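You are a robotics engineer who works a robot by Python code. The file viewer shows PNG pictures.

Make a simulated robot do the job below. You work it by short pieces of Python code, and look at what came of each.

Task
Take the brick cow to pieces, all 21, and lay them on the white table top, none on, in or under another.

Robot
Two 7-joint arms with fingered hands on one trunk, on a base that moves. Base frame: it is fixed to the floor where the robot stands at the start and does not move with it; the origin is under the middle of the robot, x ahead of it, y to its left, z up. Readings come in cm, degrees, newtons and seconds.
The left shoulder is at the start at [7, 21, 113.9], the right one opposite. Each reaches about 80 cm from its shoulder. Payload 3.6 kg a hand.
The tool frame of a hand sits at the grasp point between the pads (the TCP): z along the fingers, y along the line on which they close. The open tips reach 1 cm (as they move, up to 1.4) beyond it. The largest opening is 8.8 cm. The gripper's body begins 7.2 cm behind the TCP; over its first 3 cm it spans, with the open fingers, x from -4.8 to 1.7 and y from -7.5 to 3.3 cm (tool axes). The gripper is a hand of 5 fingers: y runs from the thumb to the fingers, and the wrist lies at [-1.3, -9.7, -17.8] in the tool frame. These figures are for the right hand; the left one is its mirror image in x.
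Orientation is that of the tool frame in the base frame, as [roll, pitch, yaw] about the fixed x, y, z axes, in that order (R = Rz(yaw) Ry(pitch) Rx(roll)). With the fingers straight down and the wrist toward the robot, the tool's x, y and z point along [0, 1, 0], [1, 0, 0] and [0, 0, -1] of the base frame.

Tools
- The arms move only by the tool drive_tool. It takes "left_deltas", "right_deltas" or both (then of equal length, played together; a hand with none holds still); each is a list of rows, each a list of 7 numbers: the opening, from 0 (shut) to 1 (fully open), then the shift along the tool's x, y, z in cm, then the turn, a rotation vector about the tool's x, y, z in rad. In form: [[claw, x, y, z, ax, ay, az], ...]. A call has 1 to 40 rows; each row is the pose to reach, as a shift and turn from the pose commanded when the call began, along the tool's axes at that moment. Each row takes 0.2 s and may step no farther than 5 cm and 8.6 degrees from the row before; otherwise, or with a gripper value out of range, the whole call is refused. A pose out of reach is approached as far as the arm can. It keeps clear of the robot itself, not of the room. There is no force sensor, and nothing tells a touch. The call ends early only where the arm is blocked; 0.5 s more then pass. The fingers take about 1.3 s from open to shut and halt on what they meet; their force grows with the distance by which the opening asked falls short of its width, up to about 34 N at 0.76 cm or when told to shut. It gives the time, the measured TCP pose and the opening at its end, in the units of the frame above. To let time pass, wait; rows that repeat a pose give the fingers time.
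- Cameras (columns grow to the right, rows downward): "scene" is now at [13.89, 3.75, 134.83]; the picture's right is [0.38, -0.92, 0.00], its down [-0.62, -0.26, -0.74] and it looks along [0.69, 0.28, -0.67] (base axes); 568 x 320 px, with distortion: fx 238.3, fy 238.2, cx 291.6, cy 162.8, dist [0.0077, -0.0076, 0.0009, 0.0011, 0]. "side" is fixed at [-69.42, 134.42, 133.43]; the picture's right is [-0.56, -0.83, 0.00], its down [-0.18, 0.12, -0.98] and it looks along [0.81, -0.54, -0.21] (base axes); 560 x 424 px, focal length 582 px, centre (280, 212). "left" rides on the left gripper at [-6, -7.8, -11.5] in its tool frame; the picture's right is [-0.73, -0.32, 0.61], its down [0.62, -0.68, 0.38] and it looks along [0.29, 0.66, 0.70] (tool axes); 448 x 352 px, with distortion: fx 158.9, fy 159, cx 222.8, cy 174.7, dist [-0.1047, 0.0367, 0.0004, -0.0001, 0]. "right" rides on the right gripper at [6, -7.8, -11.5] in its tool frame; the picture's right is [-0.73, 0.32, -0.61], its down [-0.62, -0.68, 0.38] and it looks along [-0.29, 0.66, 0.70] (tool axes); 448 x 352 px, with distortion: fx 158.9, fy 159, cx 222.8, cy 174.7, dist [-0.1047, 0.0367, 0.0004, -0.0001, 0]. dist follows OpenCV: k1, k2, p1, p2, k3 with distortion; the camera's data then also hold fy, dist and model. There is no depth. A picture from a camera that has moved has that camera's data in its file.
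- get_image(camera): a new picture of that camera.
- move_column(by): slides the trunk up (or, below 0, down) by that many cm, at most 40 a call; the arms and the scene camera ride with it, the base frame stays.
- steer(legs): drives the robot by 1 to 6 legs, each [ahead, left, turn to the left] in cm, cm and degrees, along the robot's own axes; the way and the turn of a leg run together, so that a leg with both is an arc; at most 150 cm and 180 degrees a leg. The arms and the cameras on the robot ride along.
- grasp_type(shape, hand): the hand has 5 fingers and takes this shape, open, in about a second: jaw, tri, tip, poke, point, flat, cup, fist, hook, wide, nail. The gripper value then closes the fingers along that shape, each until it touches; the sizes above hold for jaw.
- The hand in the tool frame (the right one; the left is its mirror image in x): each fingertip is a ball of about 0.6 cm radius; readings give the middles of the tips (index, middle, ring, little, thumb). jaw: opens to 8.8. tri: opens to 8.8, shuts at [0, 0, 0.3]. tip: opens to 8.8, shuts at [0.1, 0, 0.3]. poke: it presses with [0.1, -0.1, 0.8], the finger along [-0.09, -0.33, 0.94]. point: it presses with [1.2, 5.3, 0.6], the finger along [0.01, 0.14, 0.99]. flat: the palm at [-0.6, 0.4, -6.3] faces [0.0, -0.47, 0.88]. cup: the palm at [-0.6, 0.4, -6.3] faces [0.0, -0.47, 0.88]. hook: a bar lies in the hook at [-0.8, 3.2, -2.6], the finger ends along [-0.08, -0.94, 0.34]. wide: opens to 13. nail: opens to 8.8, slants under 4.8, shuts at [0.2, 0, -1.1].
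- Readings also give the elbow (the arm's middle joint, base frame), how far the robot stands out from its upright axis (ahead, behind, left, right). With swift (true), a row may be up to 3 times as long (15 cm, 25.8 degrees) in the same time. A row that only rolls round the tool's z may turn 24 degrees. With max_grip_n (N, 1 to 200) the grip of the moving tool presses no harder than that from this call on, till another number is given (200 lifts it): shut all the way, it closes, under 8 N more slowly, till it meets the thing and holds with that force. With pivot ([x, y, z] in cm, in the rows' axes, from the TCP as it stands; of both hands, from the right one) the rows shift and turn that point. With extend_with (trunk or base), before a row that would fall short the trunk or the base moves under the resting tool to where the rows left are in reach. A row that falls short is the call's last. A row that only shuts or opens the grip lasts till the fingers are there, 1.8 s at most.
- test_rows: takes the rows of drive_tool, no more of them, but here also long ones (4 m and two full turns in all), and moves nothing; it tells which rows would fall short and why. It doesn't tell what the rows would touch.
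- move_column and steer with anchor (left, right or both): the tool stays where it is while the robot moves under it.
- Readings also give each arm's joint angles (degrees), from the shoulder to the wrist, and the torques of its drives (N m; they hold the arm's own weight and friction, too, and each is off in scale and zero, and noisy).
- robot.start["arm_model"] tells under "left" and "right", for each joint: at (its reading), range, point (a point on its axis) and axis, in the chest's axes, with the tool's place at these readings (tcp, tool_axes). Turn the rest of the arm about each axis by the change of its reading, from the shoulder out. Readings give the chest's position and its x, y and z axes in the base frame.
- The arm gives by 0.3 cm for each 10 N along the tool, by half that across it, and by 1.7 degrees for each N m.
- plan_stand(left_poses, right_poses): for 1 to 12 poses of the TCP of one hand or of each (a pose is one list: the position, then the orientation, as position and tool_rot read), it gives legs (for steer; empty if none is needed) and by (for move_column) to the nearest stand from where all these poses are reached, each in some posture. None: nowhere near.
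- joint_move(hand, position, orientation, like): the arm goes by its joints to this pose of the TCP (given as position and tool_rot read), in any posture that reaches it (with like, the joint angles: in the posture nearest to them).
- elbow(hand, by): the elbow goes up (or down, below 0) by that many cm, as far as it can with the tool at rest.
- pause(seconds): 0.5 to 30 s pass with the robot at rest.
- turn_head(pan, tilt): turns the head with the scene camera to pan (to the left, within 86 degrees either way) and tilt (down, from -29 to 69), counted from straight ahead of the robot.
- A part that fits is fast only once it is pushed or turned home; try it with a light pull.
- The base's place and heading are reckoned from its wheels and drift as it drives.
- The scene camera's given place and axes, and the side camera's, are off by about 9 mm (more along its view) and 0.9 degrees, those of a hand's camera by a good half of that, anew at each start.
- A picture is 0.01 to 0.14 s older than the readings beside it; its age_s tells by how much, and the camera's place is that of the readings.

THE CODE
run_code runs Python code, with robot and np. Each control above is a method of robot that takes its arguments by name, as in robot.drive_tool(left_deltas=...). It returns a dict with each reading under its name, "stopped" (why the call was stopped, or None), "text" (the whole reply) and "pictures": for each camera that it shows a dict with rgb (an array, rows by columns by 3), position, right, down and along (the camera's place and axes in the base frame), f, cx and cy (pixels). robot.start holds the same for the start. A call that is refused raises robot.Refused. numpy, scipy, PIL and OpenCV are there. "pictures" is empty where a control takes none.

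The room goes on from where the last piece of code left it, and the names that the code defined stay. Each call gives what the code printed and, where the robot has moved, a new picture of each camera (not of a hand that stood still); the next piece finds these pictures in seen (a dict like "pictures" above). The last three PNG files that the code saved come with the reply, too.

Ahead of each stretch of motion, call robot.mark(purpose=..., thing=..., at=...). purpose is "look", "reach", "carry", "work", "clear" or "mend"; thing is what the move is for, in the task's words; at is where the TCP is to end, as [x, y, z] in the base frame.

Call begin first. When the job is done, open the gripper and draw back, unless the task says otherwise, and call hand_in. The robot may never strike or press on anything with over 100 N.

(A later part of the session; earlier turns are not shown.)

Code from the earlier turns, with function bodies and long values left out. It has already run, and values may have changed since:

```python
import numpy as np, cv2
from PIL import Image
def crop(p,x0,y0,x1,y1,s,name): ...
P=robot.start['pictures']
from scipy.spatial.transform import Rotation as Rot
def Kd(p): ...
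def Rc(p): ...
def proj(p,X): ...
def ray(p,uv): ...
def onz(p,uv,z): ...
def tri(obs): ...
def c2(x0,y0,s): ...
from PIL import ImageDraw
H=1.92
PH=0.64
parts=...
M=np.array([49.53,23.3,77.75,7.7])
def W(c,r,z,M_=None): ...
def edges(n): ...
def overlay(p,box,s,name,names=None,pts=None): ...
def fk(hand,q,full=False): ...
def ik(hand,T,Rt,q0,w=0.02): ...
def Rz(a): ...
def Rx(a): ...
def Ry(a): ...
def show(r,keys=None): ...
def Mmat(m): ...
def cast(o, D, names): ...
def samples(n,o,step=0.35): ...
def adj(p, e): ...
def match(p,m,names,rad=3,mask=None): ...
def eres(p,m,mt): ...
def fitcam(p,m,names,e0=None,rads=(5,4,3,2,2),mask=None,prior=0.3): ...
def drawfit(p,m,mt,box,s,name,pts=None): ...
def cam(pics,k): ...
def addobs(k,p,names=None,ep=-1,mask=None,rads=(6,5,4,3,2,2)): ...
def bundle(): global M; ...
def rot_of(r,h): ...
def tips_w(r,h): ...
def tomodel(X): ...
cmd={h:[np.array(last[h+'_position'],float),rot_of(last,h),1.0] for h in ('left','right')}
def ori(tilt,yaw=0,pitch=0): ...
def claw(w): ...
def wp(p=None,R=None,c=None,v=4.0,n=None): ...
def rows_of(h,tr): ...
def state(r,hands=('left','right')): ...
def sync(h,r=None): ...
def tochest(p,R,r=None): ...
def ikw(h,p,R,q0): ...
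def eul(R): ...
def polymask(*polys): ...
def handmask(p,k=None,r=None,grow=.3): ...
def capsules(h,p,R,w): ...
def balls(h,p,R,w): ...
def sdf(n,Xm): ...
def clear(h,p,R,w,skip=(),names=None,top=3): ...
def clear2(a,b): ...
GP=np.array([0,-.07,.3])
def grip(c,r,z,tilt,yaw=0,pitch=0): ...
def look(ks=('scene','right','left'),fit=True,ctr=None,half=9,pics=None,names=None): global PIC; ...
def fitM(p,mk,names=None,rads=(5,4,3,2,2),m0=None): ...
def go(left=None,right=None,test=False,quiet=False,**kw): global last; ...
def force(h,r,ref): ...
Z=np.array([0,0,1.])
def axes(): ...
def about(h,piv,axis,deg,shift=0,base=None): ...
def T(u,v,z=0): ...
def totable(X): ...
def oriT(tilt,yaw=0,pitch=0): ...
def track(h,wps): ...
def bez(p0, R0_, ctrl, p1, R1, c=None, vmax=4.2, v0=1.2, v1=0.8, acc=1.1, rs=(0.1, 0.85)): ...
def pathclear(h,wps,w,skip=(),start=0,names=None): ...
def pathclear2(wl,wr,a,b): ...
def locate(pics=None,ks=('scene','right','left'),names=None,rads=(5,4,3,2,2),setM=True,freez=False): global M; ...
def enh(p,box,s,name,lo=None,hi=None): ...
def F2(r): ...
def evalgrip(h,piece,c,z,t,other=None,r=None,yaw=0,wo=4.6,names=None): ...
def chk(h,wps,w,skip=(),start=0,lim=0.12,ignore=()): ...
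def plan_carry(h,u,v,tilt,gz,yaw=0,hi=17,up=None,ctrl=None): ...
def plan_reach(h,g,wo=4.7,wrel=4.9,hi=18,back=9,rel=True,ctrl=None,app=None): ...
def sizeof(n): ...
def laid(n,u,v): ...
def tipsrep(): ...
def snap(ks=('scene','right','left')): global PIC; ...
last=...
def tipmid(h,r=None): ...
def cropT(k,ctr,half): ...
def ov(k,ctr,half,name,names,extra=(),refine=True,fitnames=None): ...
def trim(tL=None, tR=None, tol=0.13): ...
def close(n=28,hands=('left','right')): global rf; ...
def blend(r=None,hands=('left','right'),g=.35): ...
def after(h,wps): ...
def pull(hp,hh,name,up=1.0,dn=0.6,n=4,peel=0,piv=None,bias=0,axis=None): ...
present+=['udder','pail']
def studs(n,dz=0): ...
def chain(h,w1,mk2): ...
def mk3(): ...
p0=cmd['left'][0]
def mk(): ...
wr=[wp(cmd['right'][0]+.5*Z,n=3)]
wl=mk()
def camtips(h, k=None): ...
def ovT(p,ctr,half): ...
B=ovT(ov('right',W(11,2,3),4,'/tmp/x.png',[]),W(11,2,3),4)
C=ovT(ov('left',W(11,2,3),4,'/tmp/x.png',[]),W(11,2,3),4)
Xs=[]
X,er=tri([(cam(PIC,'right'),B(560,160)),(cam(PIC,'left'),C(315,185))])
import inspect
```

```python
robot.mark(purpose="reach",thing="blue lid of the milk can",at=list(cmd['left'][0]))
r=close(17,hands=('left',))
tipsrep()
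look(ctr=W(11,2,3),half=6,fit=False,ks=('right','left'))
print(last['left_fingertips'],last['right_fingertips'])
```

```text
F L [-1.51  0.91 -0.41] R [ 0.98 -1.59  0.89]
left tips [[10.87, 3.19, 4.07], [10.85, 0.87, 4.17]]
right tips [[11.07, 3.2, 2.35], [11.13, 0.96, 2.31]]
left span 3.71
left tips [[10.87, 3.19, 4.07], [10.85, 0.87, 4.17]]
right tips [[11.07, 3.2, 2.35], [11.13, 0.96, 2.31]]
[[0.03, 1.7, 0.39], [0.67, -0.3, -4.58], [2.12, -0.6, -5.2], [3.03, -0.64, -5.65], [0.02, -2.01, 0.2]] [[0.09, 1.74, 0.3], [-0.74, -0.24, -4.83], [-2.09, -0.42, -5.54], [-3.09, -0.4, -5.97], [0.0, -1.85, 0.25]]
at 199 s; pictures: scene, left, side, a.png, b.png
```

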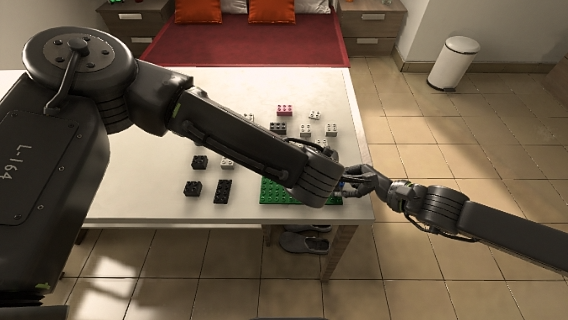

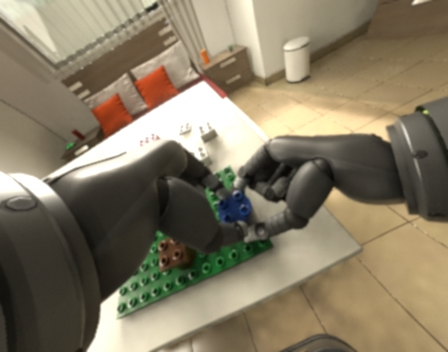

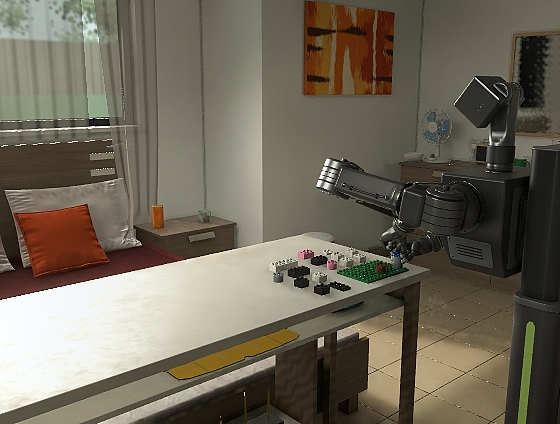

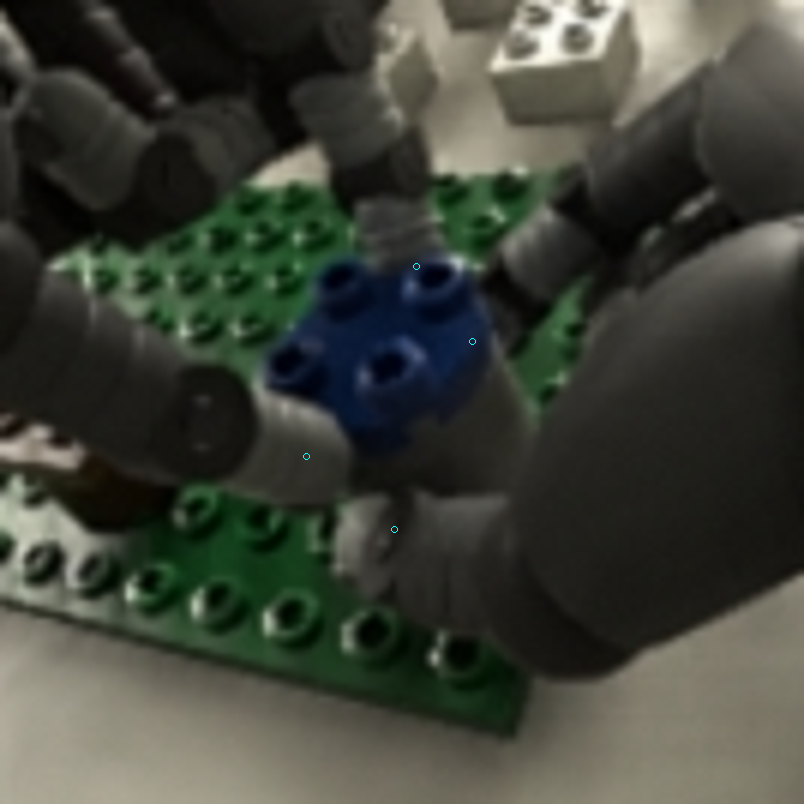

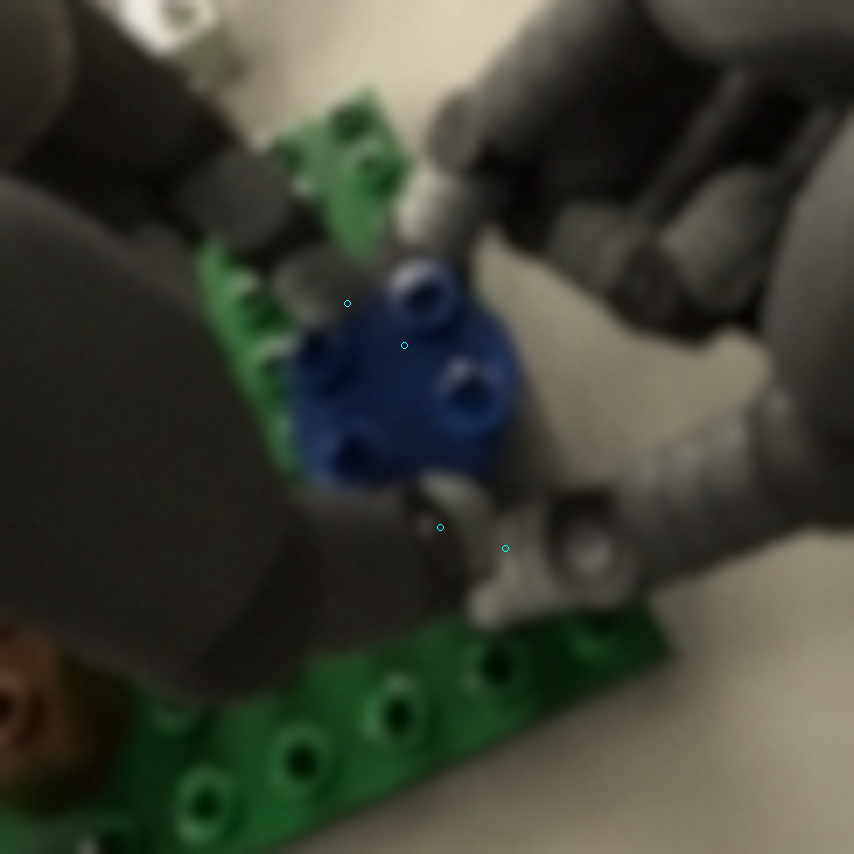

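```python
r=pull('left','right','blue lid of the milk can',up=.6,dn=.3,n=6,peel=10,piv=W(11,1,3.84))
tipsrep()
look(ctr=W(11,2,3),half=6,fit=False,ks=('right','left'))
print(last['left_fingertips'],last['right_fingertips'])
```

```text
left model [10.87  2.    5.35] err(u,v,z) [ 0.01 -0.05  0.01] rot [ 0.  -0.3 -0.3] w 1.4 tips [-0.41, -0.38, -0.28] [0.02, -1.0, -0.12] q [ 100.    6. -115.  121.   34.  -78.  137.] tau [12.03, 2.7, 5.95, -1.96, -1.1, -0.93, 0.04]
right model [11.27  2.11  2.17] err(u,v,z) [ 0.1  -0.01  0.2 ] rot [0.2 0.1 0.1] w 2.25 tips [-0.01, 1.93, 0.27] [0.29, -1.79, 0.25] q [  27.   69.  -59.  127. -148.   14.  -83.] tau [2.76, 5.95, 3.13, 3.07, 0.1, 0.56, -0.3]
F L [ 0.19 -5.52 -1.18] R [2.79 1.23 5.59]
left tips [[11.05, 1.72, 5.66], [10.83, 1.37, 5.25]]
right tips [[11.13, 3.32, 2.03], [11.05, 0.99, 2.29]]
[[-0.41, -0.38, -0.28], [0.64, -0.25, -4.89], [2.05, -0.41, -5.48], [3.12, -0.51, -5.9], [0.02, -1.0, -0.12]] [[-0.01, 1.93, 0.27], [-0.74, -0.24, -4.83], [-2.09, -0.42, -5.54], [-3.09, -0.4, -5.97], [0.29, -1.79, 0.25]]
at 202 s; pictures: scene, left, side, a.png, b.png
```

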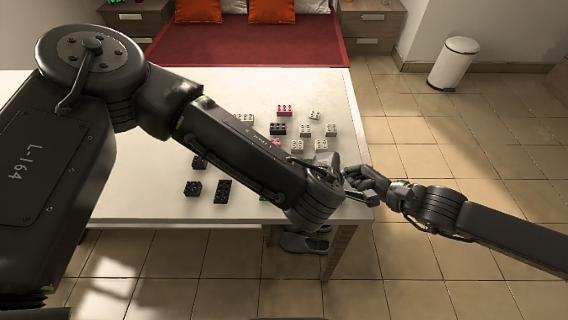

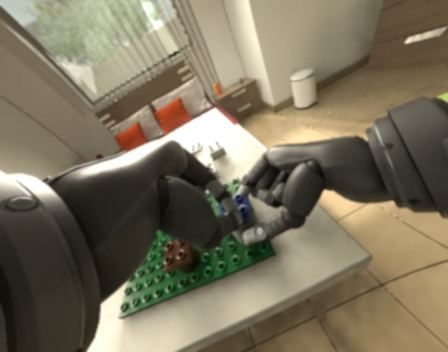

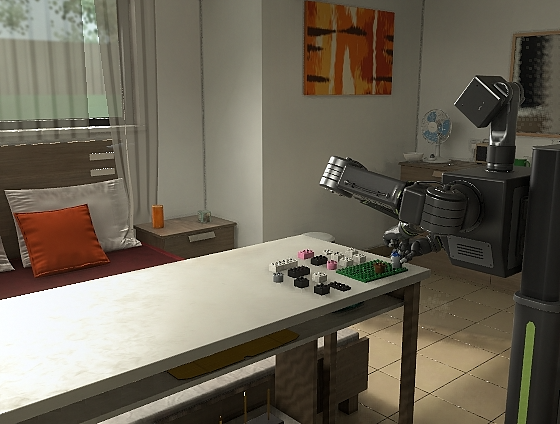

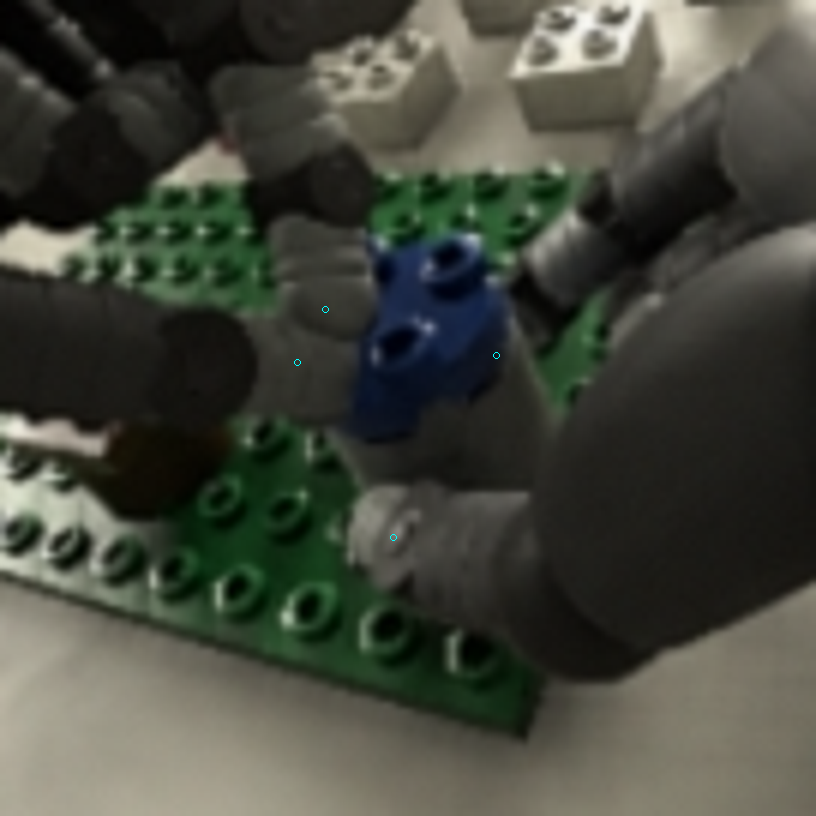

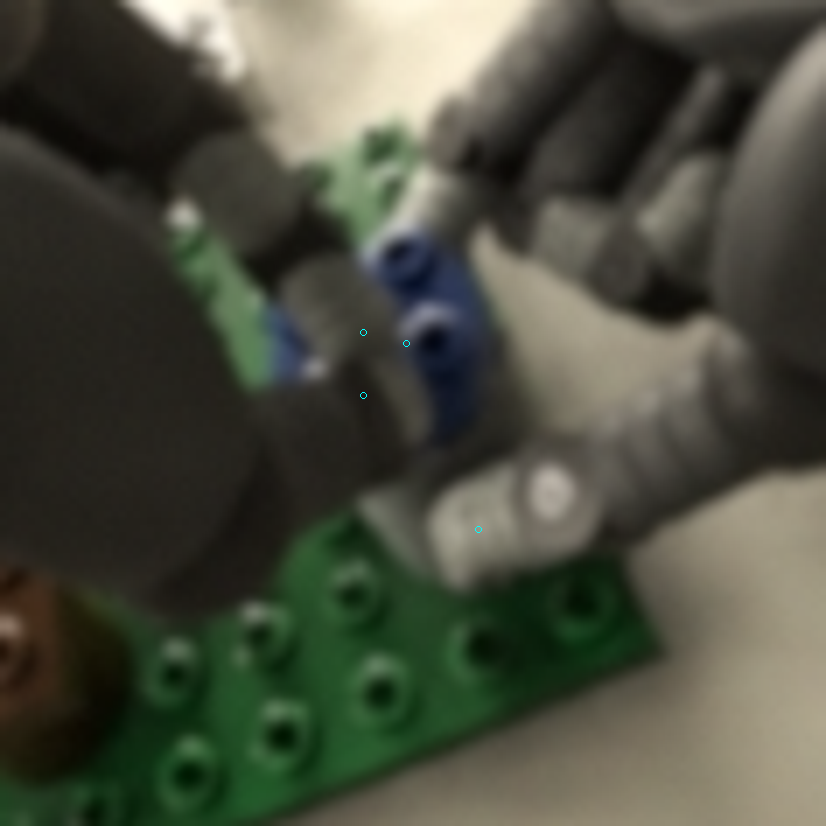

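```python
ov('right',W(11,2,3),4,'a.png',['lid','can2','can1'],fitnames=['plate'])
ov('left',W(11,2,3),4,'b.png',['lid','can2','can1'],fitnames=['plate'])
p=PIC['right']; uv=proj(cam(PIC,'right'),W(11,2,3.8))[0]
g=np.array(Image.fromarray(p['rgb']).crop((int(uv[0])-35,int(uv[1])-35,int(uv[0])+35,int(uv[1])+35)).resize((980,980),Image.BICUBIC))
Image.fromarray((255*np.clip(g/160,0,1)**.7).astype(np.uint8)).save('c.png')
```

```text
right [-0.03 -0.15 -0.19 -1.01 -1.06 -1.77] 69
left [ 0.07  0.15  0.02 -0.18 -0.66 -0.37] 20
at 202 s; pictures: a.png, b.png, c.png
```

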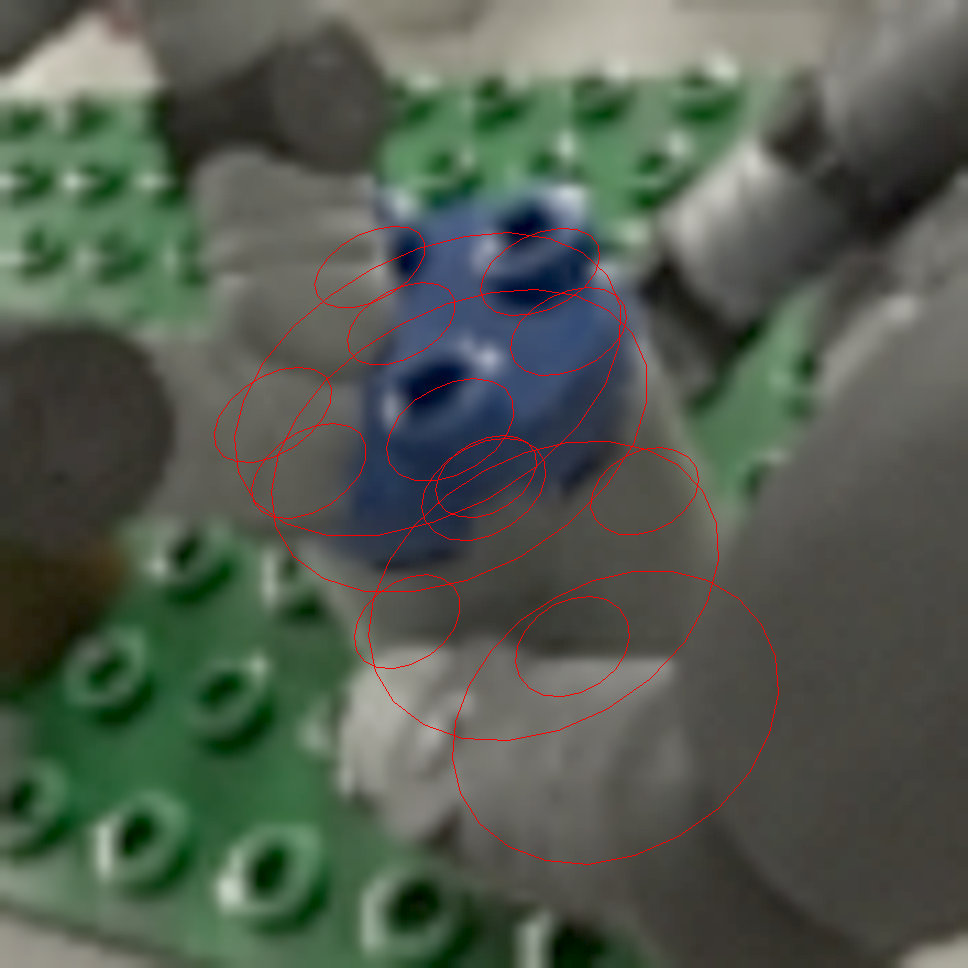

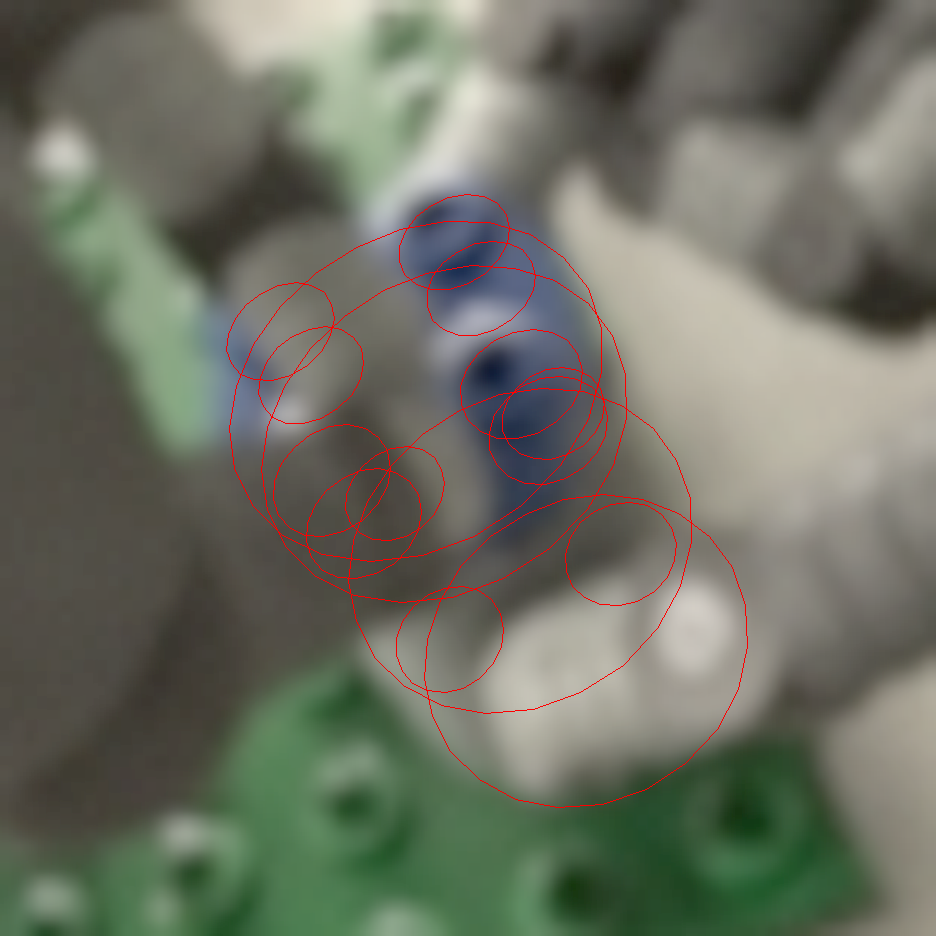

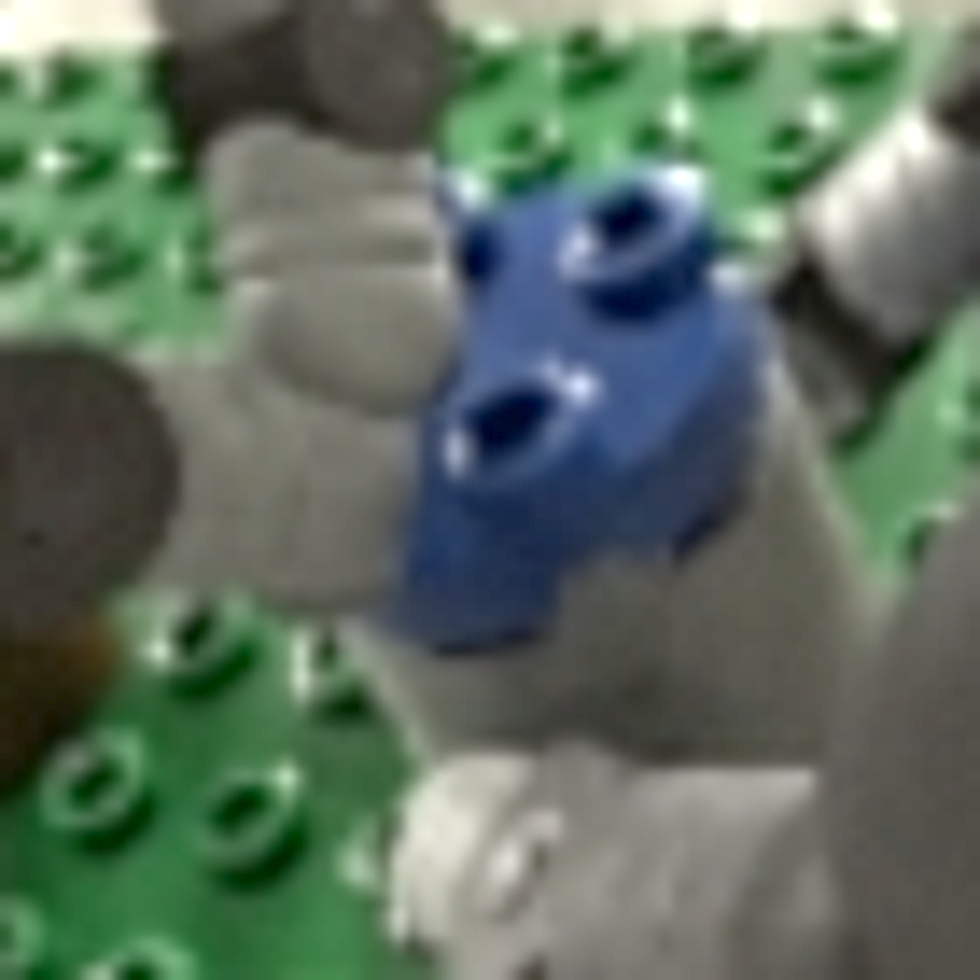

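```python
print(last['right_position'],last['right_tool_rot'],last['left_position'])
snapP={k:robot.get_image(camera=k)['pictures'][k] for k in ('scene','right','left')}
PIC=snapP
m=locate(PIC,names=['plate','stoolleg','seat'],setM=False)
for k,nm in (('right','a.png'),('left','b.png')):
    p=cam(PIC,k); uv=proj(p,W(9,2,1))[0]; x0,y0=int(uv[0])-80,int(uv[1])-70
    g=np.array(Image.fromarray(p['rgb']).crop((x0,y0,x0+160,y0+140)).resize((160*7,140*7),Image.BICUBIC)); im=Image.fromarray((255*(g/255)**.7).astype(np.uint8)); d=ImageDraw.Draw(im)
    for c in np.arange(.5,12):
        for r_ in np.arange(.5,8):
            q=(proj(p,W(c,r_,.34,m))[0]-[x0,y0]+.5)*7-.5; d.ellipse([q[0]-2,q[1]-2,q[0]+2,q[1]+2],fill=(255,0,0))
    for c in (10.5,11.5):
        for r_ in (1.5,2.5):
            for z_,col in ((4.82,(0,255,255)),(5.12,(255,255,0))):
                q=(proj(p,W(c,r_,z_,m))[0]-[x0,y0]+.5)*7-.5; d.ellipse([q[0]-2,q[1]-2,q[0]+2,q[1]+2],fill=col)
    im.save(nm); print(k,x0,y0)
```

```text
[56.44, 5.7, 80.93] [179.6, -60.1, 97.8] [56.18, 6.32, 84.11]
plate moved (u,v,z) [ 0.33  0.61 -0.  ] yaw -2.42 | total [0.03 1.58 0.04] -2.6 {'scene': (27, 0.31), 'right': (64, 0.26), 'left': (50, 1.08)}
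right 108 140
left 140 172
at 205 s; pictures: a.png, b.png
```

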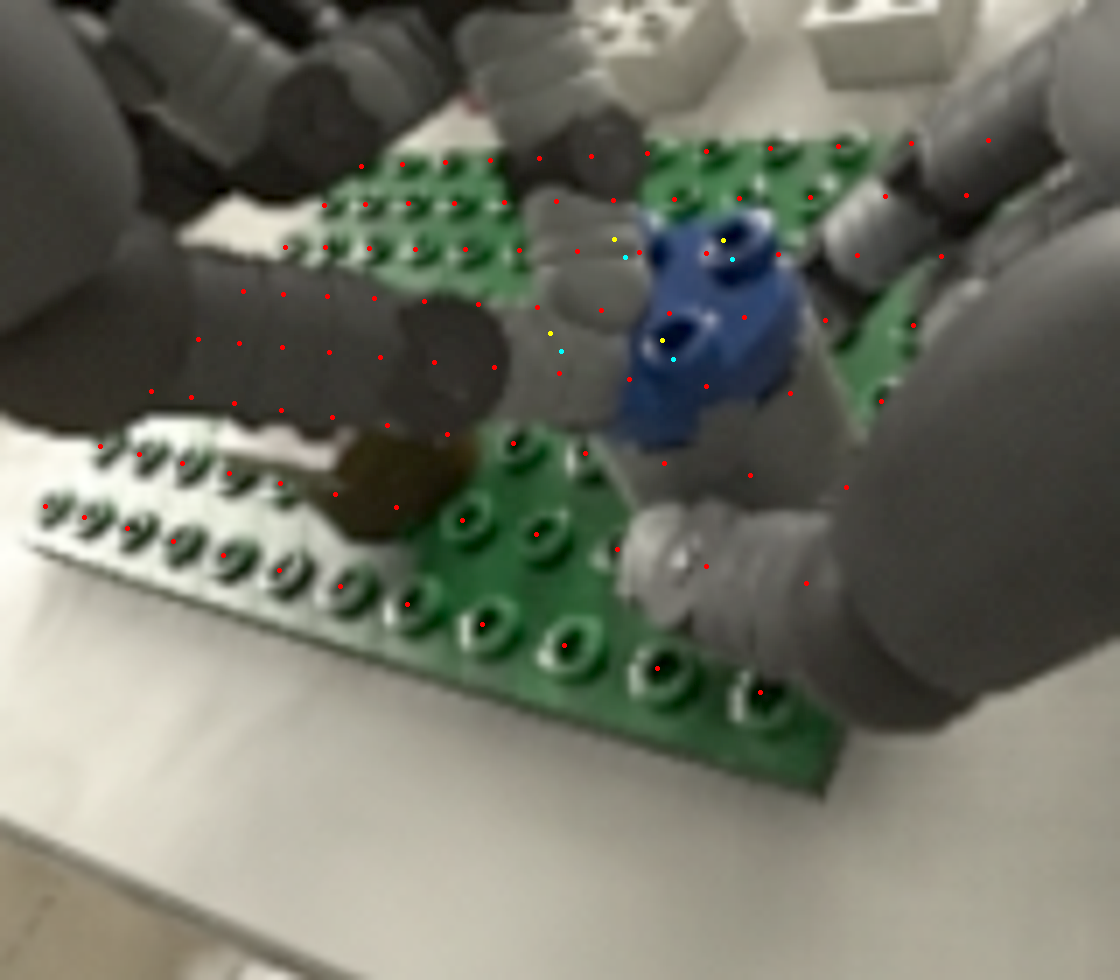

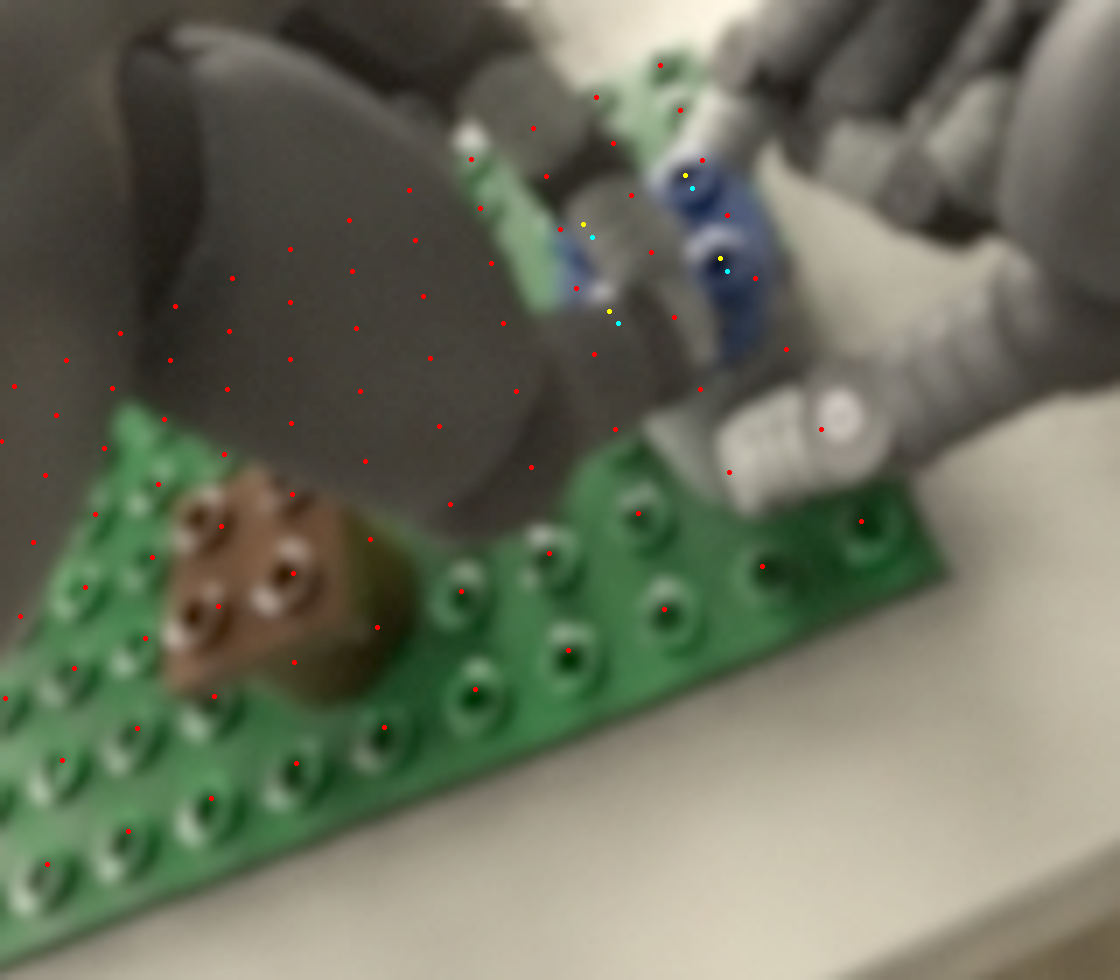

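```python
M=m
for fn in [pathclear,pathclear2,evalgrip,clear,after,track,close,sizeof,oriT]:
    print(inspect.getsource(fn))
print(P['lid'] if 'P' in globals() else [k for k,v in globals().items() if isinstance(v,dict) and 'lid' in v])
tipsrep()
```

```text
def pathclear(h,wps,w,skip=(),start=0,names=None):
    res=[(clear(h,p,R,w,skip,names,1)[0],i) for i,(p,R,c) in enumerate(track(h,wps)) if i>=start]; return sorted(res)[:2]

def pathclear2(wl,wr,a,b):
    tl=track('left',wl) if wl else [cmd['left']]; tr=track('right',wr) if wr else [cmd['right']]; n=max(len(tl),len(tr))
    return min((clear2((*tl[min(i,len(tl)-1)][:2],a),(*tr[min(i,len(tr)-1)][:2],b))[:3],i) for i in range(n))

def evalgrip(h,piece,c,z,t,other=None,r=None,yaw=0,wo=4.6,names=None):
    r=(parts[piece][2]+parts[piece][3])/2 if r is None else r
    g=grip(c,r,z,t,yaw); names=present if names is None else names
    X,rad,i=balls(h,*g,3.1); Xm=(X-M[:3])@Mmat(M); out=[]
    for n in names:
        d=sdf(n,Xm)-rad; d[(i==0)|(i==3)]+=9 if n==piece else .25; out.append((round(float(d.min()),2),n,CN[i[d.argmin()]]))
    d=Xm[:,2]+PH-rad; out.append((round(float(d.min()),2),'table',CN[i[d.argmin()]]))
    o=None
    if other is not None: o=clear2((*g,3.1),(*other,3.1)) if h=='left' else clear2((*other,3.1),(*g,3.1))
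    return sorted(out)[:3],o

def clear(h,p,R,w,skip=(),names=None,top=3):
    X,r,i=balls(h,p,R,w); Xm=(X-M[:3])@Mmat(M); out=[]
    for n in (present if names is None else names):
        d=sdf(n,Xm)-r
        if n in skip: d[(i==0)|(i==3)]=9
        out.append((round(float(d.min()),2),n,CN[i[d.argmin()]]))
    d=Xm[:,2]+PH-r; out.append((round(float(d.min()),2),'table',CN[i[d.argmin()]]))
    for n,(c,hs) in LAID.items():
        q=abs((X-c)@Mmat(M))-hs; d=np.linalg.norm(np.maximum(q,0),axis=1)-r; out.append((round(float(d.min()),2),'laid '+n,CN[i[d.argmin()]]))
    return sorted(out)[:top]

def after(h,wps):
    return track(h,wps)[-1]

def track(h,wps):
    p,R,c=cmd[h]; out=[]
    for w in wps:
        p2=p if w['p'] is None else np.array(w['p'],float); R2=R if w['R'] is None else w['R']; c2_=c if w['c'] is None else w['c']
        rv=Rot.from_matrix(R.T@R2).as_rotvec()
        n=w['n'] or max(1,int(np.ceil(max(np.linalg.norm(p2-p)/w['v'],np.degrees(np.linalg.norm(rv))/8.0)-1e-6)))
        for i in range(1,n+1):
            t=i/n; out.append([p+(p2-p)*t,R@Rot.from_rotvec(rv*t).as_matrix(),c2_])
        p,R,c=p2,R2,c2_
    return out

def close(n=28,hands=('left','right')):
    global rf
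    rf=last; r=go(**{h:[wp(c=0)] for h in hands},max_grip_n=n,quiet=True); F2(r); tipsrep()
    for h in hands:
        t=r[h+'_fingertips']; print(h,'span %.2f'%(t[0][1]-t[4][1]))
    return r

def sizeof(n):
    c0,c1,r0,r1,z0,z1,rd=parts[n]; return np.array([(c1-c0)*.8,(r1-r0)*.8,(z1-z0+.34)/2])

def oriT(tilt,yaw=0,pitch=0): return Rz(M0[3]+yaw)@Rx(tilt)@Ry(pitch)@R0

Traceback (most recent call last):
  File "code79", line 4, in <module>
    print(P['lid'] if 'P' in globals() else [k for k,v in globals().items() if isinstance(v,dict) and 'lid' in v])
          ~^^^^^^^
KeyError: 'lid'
at 205 s; pictures: none, as the robot has not moved
```

```python
print(parts['lid']); tipsrep()
parts['lid']=type(parts['lid'])([10,12,1,3,4.14,4.78,parts['lid'][6]])
for c,t in ((10.91,-18),(11.0,-18),(11.05,-18),(11.05,-22),(11.05,-25)):
    print(c,t,evalgrip('left','lid',c,4.42,t,cmd['right'][:2],r=2.05))
print(GP)
g=grip(11.04,2.05,4.44,-20)
p0,Ra,_=cmd['left']
wl=[wp(p0+.6*Z,c=0,n=1),wp(p0+1.0*Z,c=claw(2.0),n=1)]
print(tomodel(p0+Ra@GP), tomodel(g[0]+g[1]@GP))
```

```text
(10, 12, 1, 3, 3.84, 4.4799999999999995, 1)
left tips [[11.04, 1.54, 5.66], [10.83, 1.19, 5.25]]
right tips [[11.04, 3.14, 2.03], [11.06, 0.82, 2.29]]
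10.91 -18 ([(0.09, 'can2', 't3'), (0.95, 'lid', 't2'), (1.75, 'can1', 't3')], (1.03, 't3', 't3', 'cams', 4.5))
11.0 -18 ([(0.08, 'can2', 't3'), (0.92, 'lid', 't2'), (1.75, 'can1', 't3')], (0.97, 't3', 't3', 'cams', 4.4))
11.05 -18 ([(0.09, 'can2', 't3'), (0.91, 'lid', 't2'), (1.75, 'can1', 't3')], (0.94, 't3', 't3', 'cams', 4.4))
11.05 -22 ([(0.09, 'can2', 't3'), (0.9, 'lid', 't2'), (1.75, 'can1', 't3')], (0.94, 't3', 't3', 'cams', 5.2))
11.05 -25 ([(0.09, 'can2', 't3'), (0.89, 'lid', 't2'), (1.75, 'can1', 't3')], (0.94, 't3', 't3', 'cams', 5.8))
[ 0.   -0.07  0.3 ]
[10.89  1.84  5.04] [11.04  2.05  4.44]
at 205 s; pictures: none, as the robot has not moved
```

```python
g=grip(11.04,2.05,4.44,-20)
p0,Ra,_=cmd['left']
Rm=Ra@Rot.from_rotvec(.5*Rot.from_matrix(Ra.T@g[1]).as_rotvec()).as_matrix()
wl=[wp(p0+.8*Z,c=0,n=1),wp(p0+1.3*Z,c=claw(4.7),n=1),wp((p0+1.4*Z+g[0]+2.0*Z)/2,Rm,n=1),wp(g[0]+1.9*Z,g[1],n=2),wp(g[0]+.6*Z,n=2),wp(g[0],n=2)]
print(pathclear2(wl,None,4.7,2.4))
assert go(left=wl,test=True)
robot.mark(purpose="mend",thing="blue lid of the milk can",at=list(g[0]))
r=go(left=wl,max_grip_n=10)
tipsrep()
look(ctr=W(11,2,3),half=6,fit=False,ks=('right','left'))
```

```text
((0.85, 't3', 't2'), 8)
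9 rows: ['every row is in reach']
left model [10.97  2.08  4.94] err(u,v,z) [-0.01 -0.02  0.22] rot [ 0.4 -0.3  0. ] w 4.68 tips [-0.06, 2.98, 0.23] [0.01, -3.04, 0.26] q [ 102.    9. -114.  117.   45.  -64.  130.] tau [11.35, 0.63, 5.57, -0.01, -0.44, 0.06, -0.02]
left tips [[11.05, 3.95, 4.76], [11.02, 0.18, 4.67]]
right tips [[11.04, 3.13, 1.99], [11.14, 0.82, 2.16]]
at 210 s; pictures: scene, left, side, a.png, b.png
```

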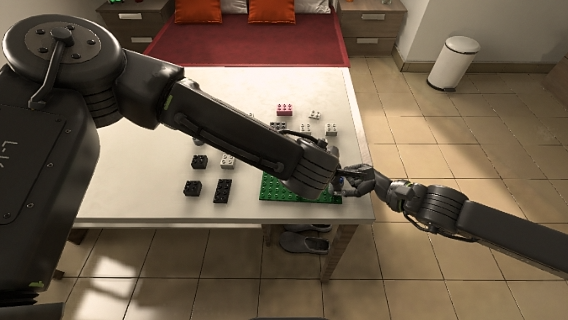

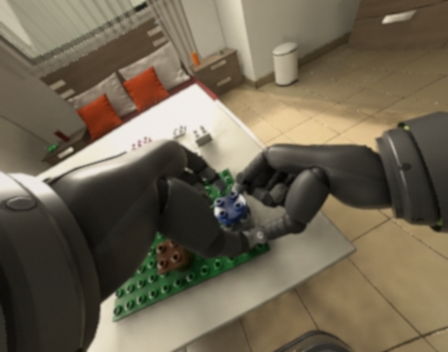

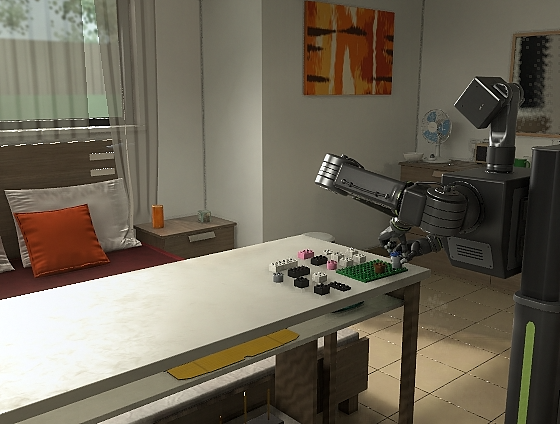

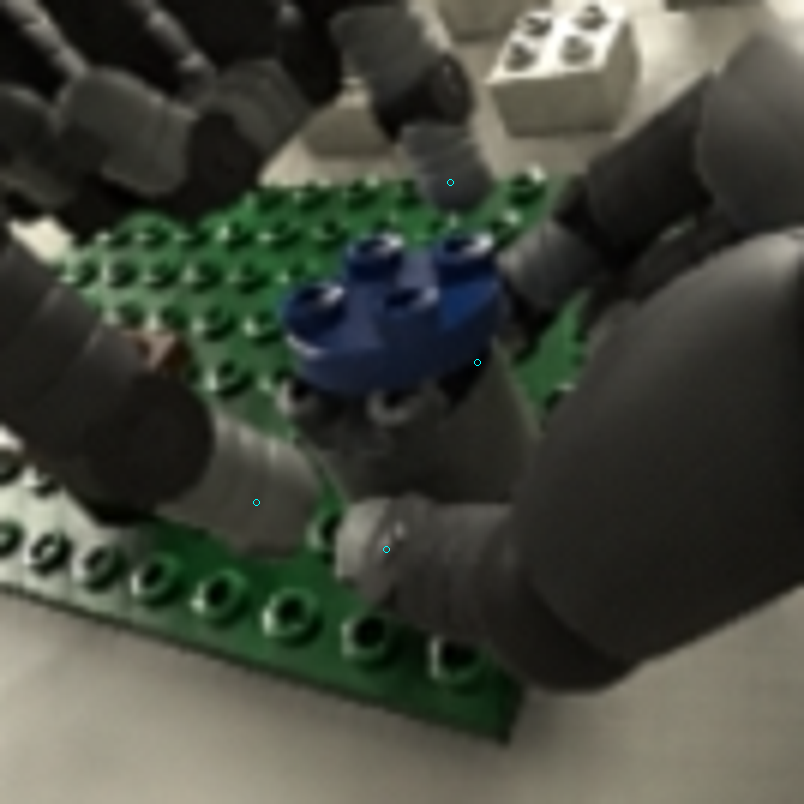

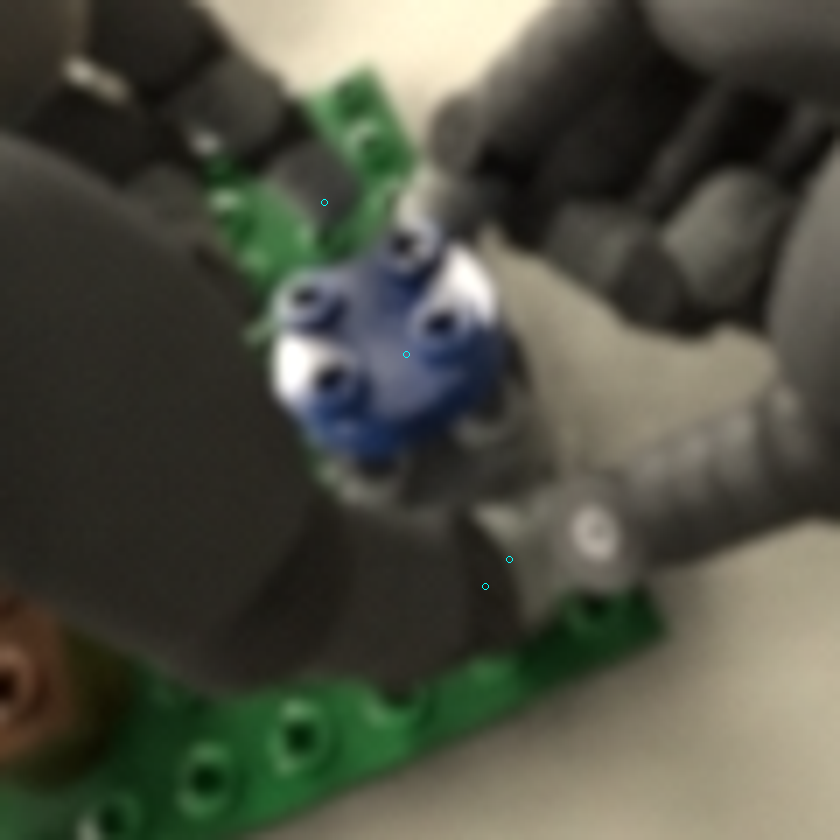

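```python
PIC={k:robot.get_image(camera=k)['pictures'][k] for k in ('scene','right','left')}
m=locate(PIC,names=['plate','stoolleg','seat'],setM=False)
BX={}
for k,nm in (('right','a.png'),('left','b.png')):
    p=cam(PIC,k); uv=proj(p,W(11,2,4))[0]; x0,y0=int(uv[0])-45,int(uv[1])-45; BX[k]=(x0,y0)
    g=np.array(Image.fromarray(p['rgb']).crop((x0,y0,x0+90,y0+90)).resize((90*11,90*11),Image.BICUBIC)); im=Image.fromarray((255*(g/255)**.65).astype(np.uint8)); d=ImageDraw.Draw(im)
    for c in np.arange(.5,12):
        for r_ in np.arange(.5,8):
            q=(proj(p,W(c,r_,.34,m))[0]-[x0,y0]+.5)*11-.5; d.ellipse([q[0]-2,q[1]-2,q[0]+2,q[1]+2],fill=(255,0,0))
    for c in (10.5,11.5):
        for r_ in (1.5,2.5):
            q=(proj(p,W(c,r_,4.18,m))[0]-[x0,y0]+.5)*11-.5; d.ellipse([q[0]-2,q[1]-2,q[0]+2,q[1]+2],fill=(255,255,0))
    im.save(nm); print(k,x0,y0)
```

```text
plate moved (u,v,z) [0.08 0.04 0.  ] yaw 0.02 | total [0.11 1.62 0.04] -2.5 {'scene': (82, 0.09), 'right': (73, 0.17), 'left': (32, 0.37)}
right 159 144
left 187 170
at 210 s; pictures: a.png, b.png
```

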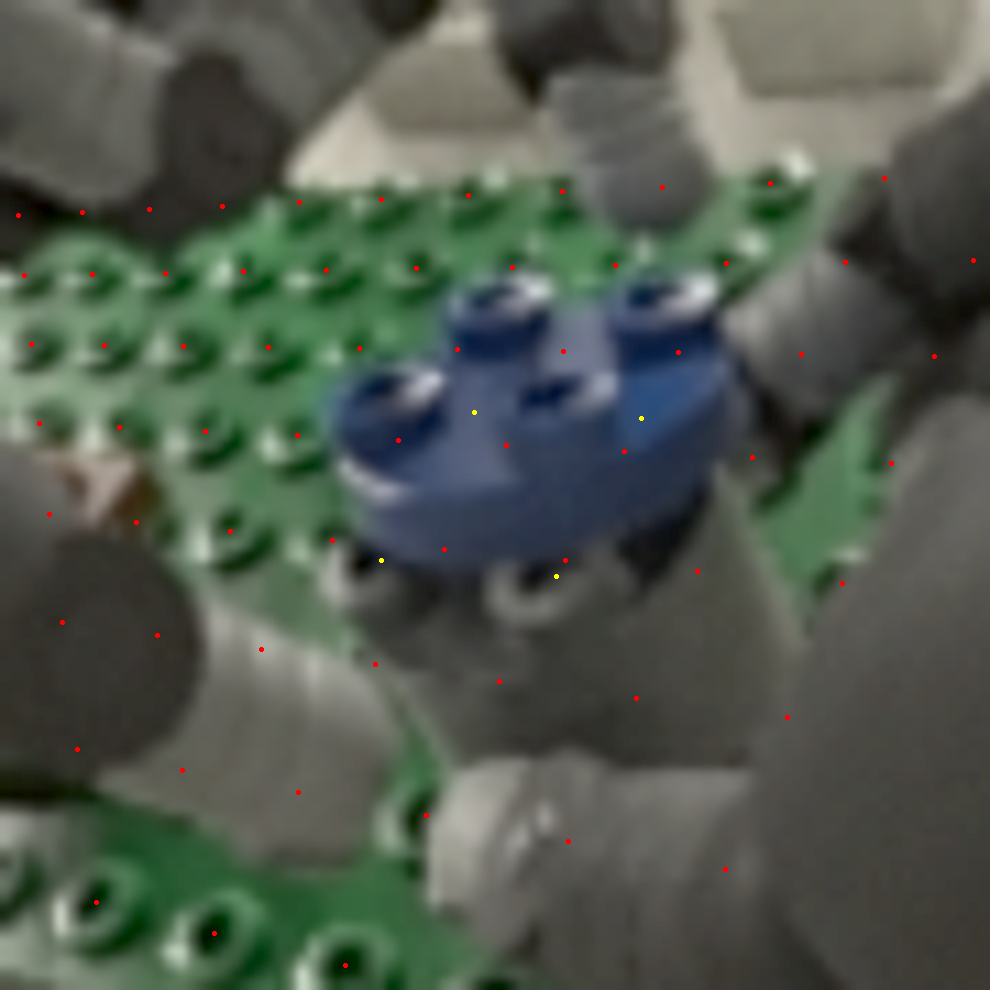

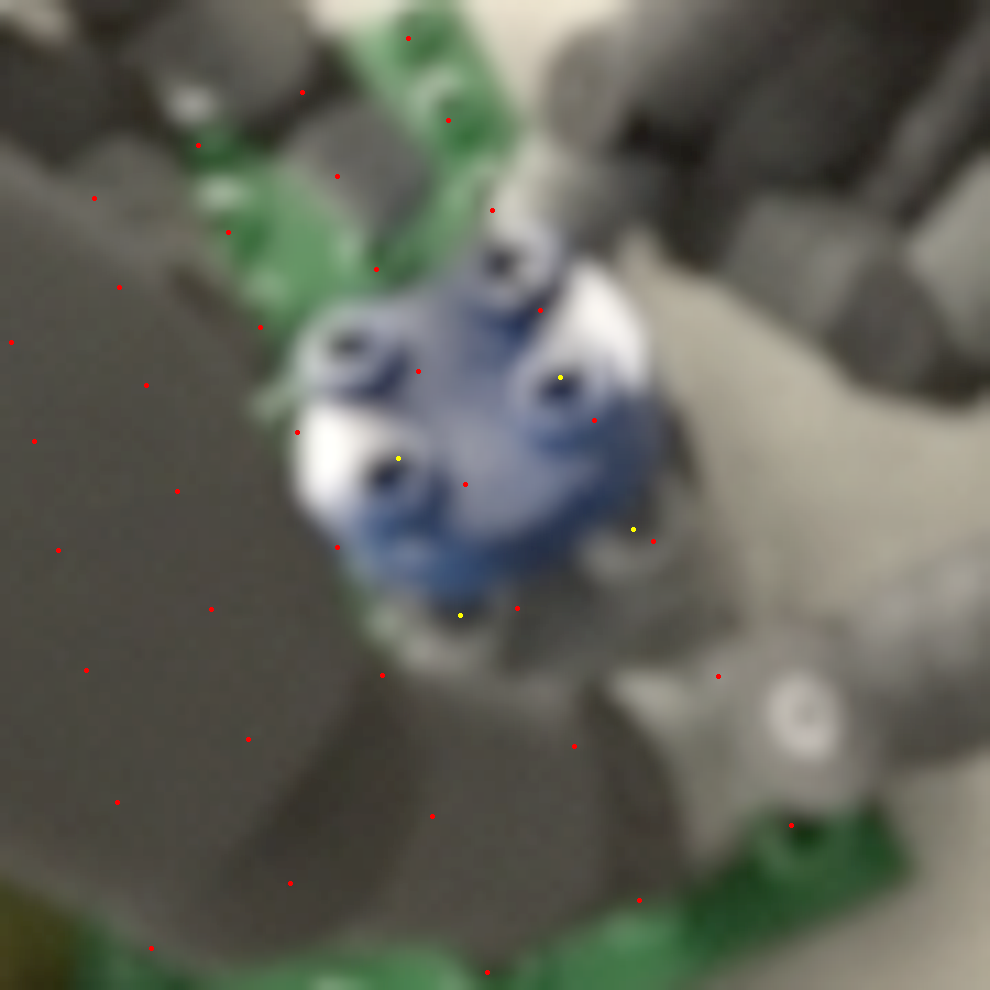

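```python
M=m
R_={'NL':(390,395),'NR':(565,392),'FL':(497,300),'FR':(662,299)}
L_={'NL':(390,475),'NR':(562,383),'FL':(350,345),'FR':(508,262)}
X={}
for n in R_:
    obs=[(cam(PIC,k),(np.array(D[n])+.5)/11-.5+BX[k]) for k,D in (('right',R_),('left',L_))]
    x,res=tri(obs); X[n]=(x-M[:3])@Mmat(M); print(n,tomodel(x),res)
A=np.array(list(X.values())); c=A.mean(0); u,s,vt=np.linalg.svd(A-c); nrm=vt[2]*np.sign(vt[2][2]); print('centre studs top',c/[1.6,1.6,1],'normal',nrm,'tilt',np.degrees(np.arccos(nrm[2])))
print([np.linalg.norm(X[a]-X[b]).round(2) for a,b in (('NL','NR'),('FL','FR'),('NL','FL'),('NR','FR'))])
cc=c-nrm*(.34+.32); print('lid centre',cc/[1.6,1.6,1])
vdir=np.cross(nrm,[1,0,0]); vdir/=np.linalg.norm(vdir)
print('far rim',(cc+1.6*vdir)/[1.6,1.6,1],'near rim',(cc-1.6*vdir)/[1.6,1.6,1]); tipsrep()
```

```text
NL [10.5   2.09  5.05] [array([ 0.2, -0.3]), array([0. , 0.3])]
NR [11.51  2.11  5.1 ] [array([ 0.1, -0.3]), array([0. , 0.3])]
FL [10.51  3.07  4.68] [array([ 0.3, -0.6]), array([0. , 0.6])]
FR [11.51  3.07  4.69] [array([ 0.4, -0.8]), array([0. , 0.7])]
centre studs top [11.01  2.59  4.88] normal [-0.02  0.24  0.97] tilt 14.20950289042888
[np.float64(1.61), np.float64(1.6), np.float64(1.6), np.float64(1.6)]
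lid centre [11.02  2.48  4.24]
far rim [11.02  3.45  3.85] near rim [11.02  1.51  4.63]
left tips [[11.0, 3.92, 4.76], [10.97, 0.16, 4.67]]
right tips [[10.99, 3.11, 1.99], [11.08, 0.79, 2.16]]
at 210 s; pictures: none, as the robot has not moved
```

```python
blend(hands=('left',),g=.7)
g0=grip(11.03,2.50,4.25,-20); ctr=W(11.03,2.50,4.25)
g=about('left',ctr,axes()[0],-13,base=g0)
wl=[wp(g[0],g[1],n=4)]
print(pathclear2(wl,None,4.7,2.4), clear2((*g,3.1),(*cmd['right'][:2],2.4)))
assert go(left=wl,test=True)
robot.mark(purpose="mend",thing="blue lid of the milk can",at=list(g[0]))
r=go(left=wl,max_grip_n=8)
tipsrep()
look(ctr=W(11,2.4,4),half=4,fit=False,ks=('right','left'))
```

```text
((0.75, 'i3', 'i2'), 3) (0.49, 'i3', 'i2', 'cams', 6.4)
4 rows: ['every row is in reach']
left model [10.96  2.6   4.64] err(u,v,z) [-0.01  0.03  0.13] rot [ 0.  -0.2  0.1] w 4.68 tips [-0.06, 2.98, 0.23] [0.01, -3.04, 0.26] q [ 102.   10. -112.  108.   64.  -55.  116.] tau [11.91, 0.55, 5.76, -0.73, -0.19, 0.26, -0.08]
left tips [[11.04, 4.39, 3.78], [11.01, 0.71, 5.08]]
right tips [[10.99, 3.1, 2.0], [11.13, 0.74, 2.1]]
at 211 s; pictures: scene, left, side, a.png, b.png
```

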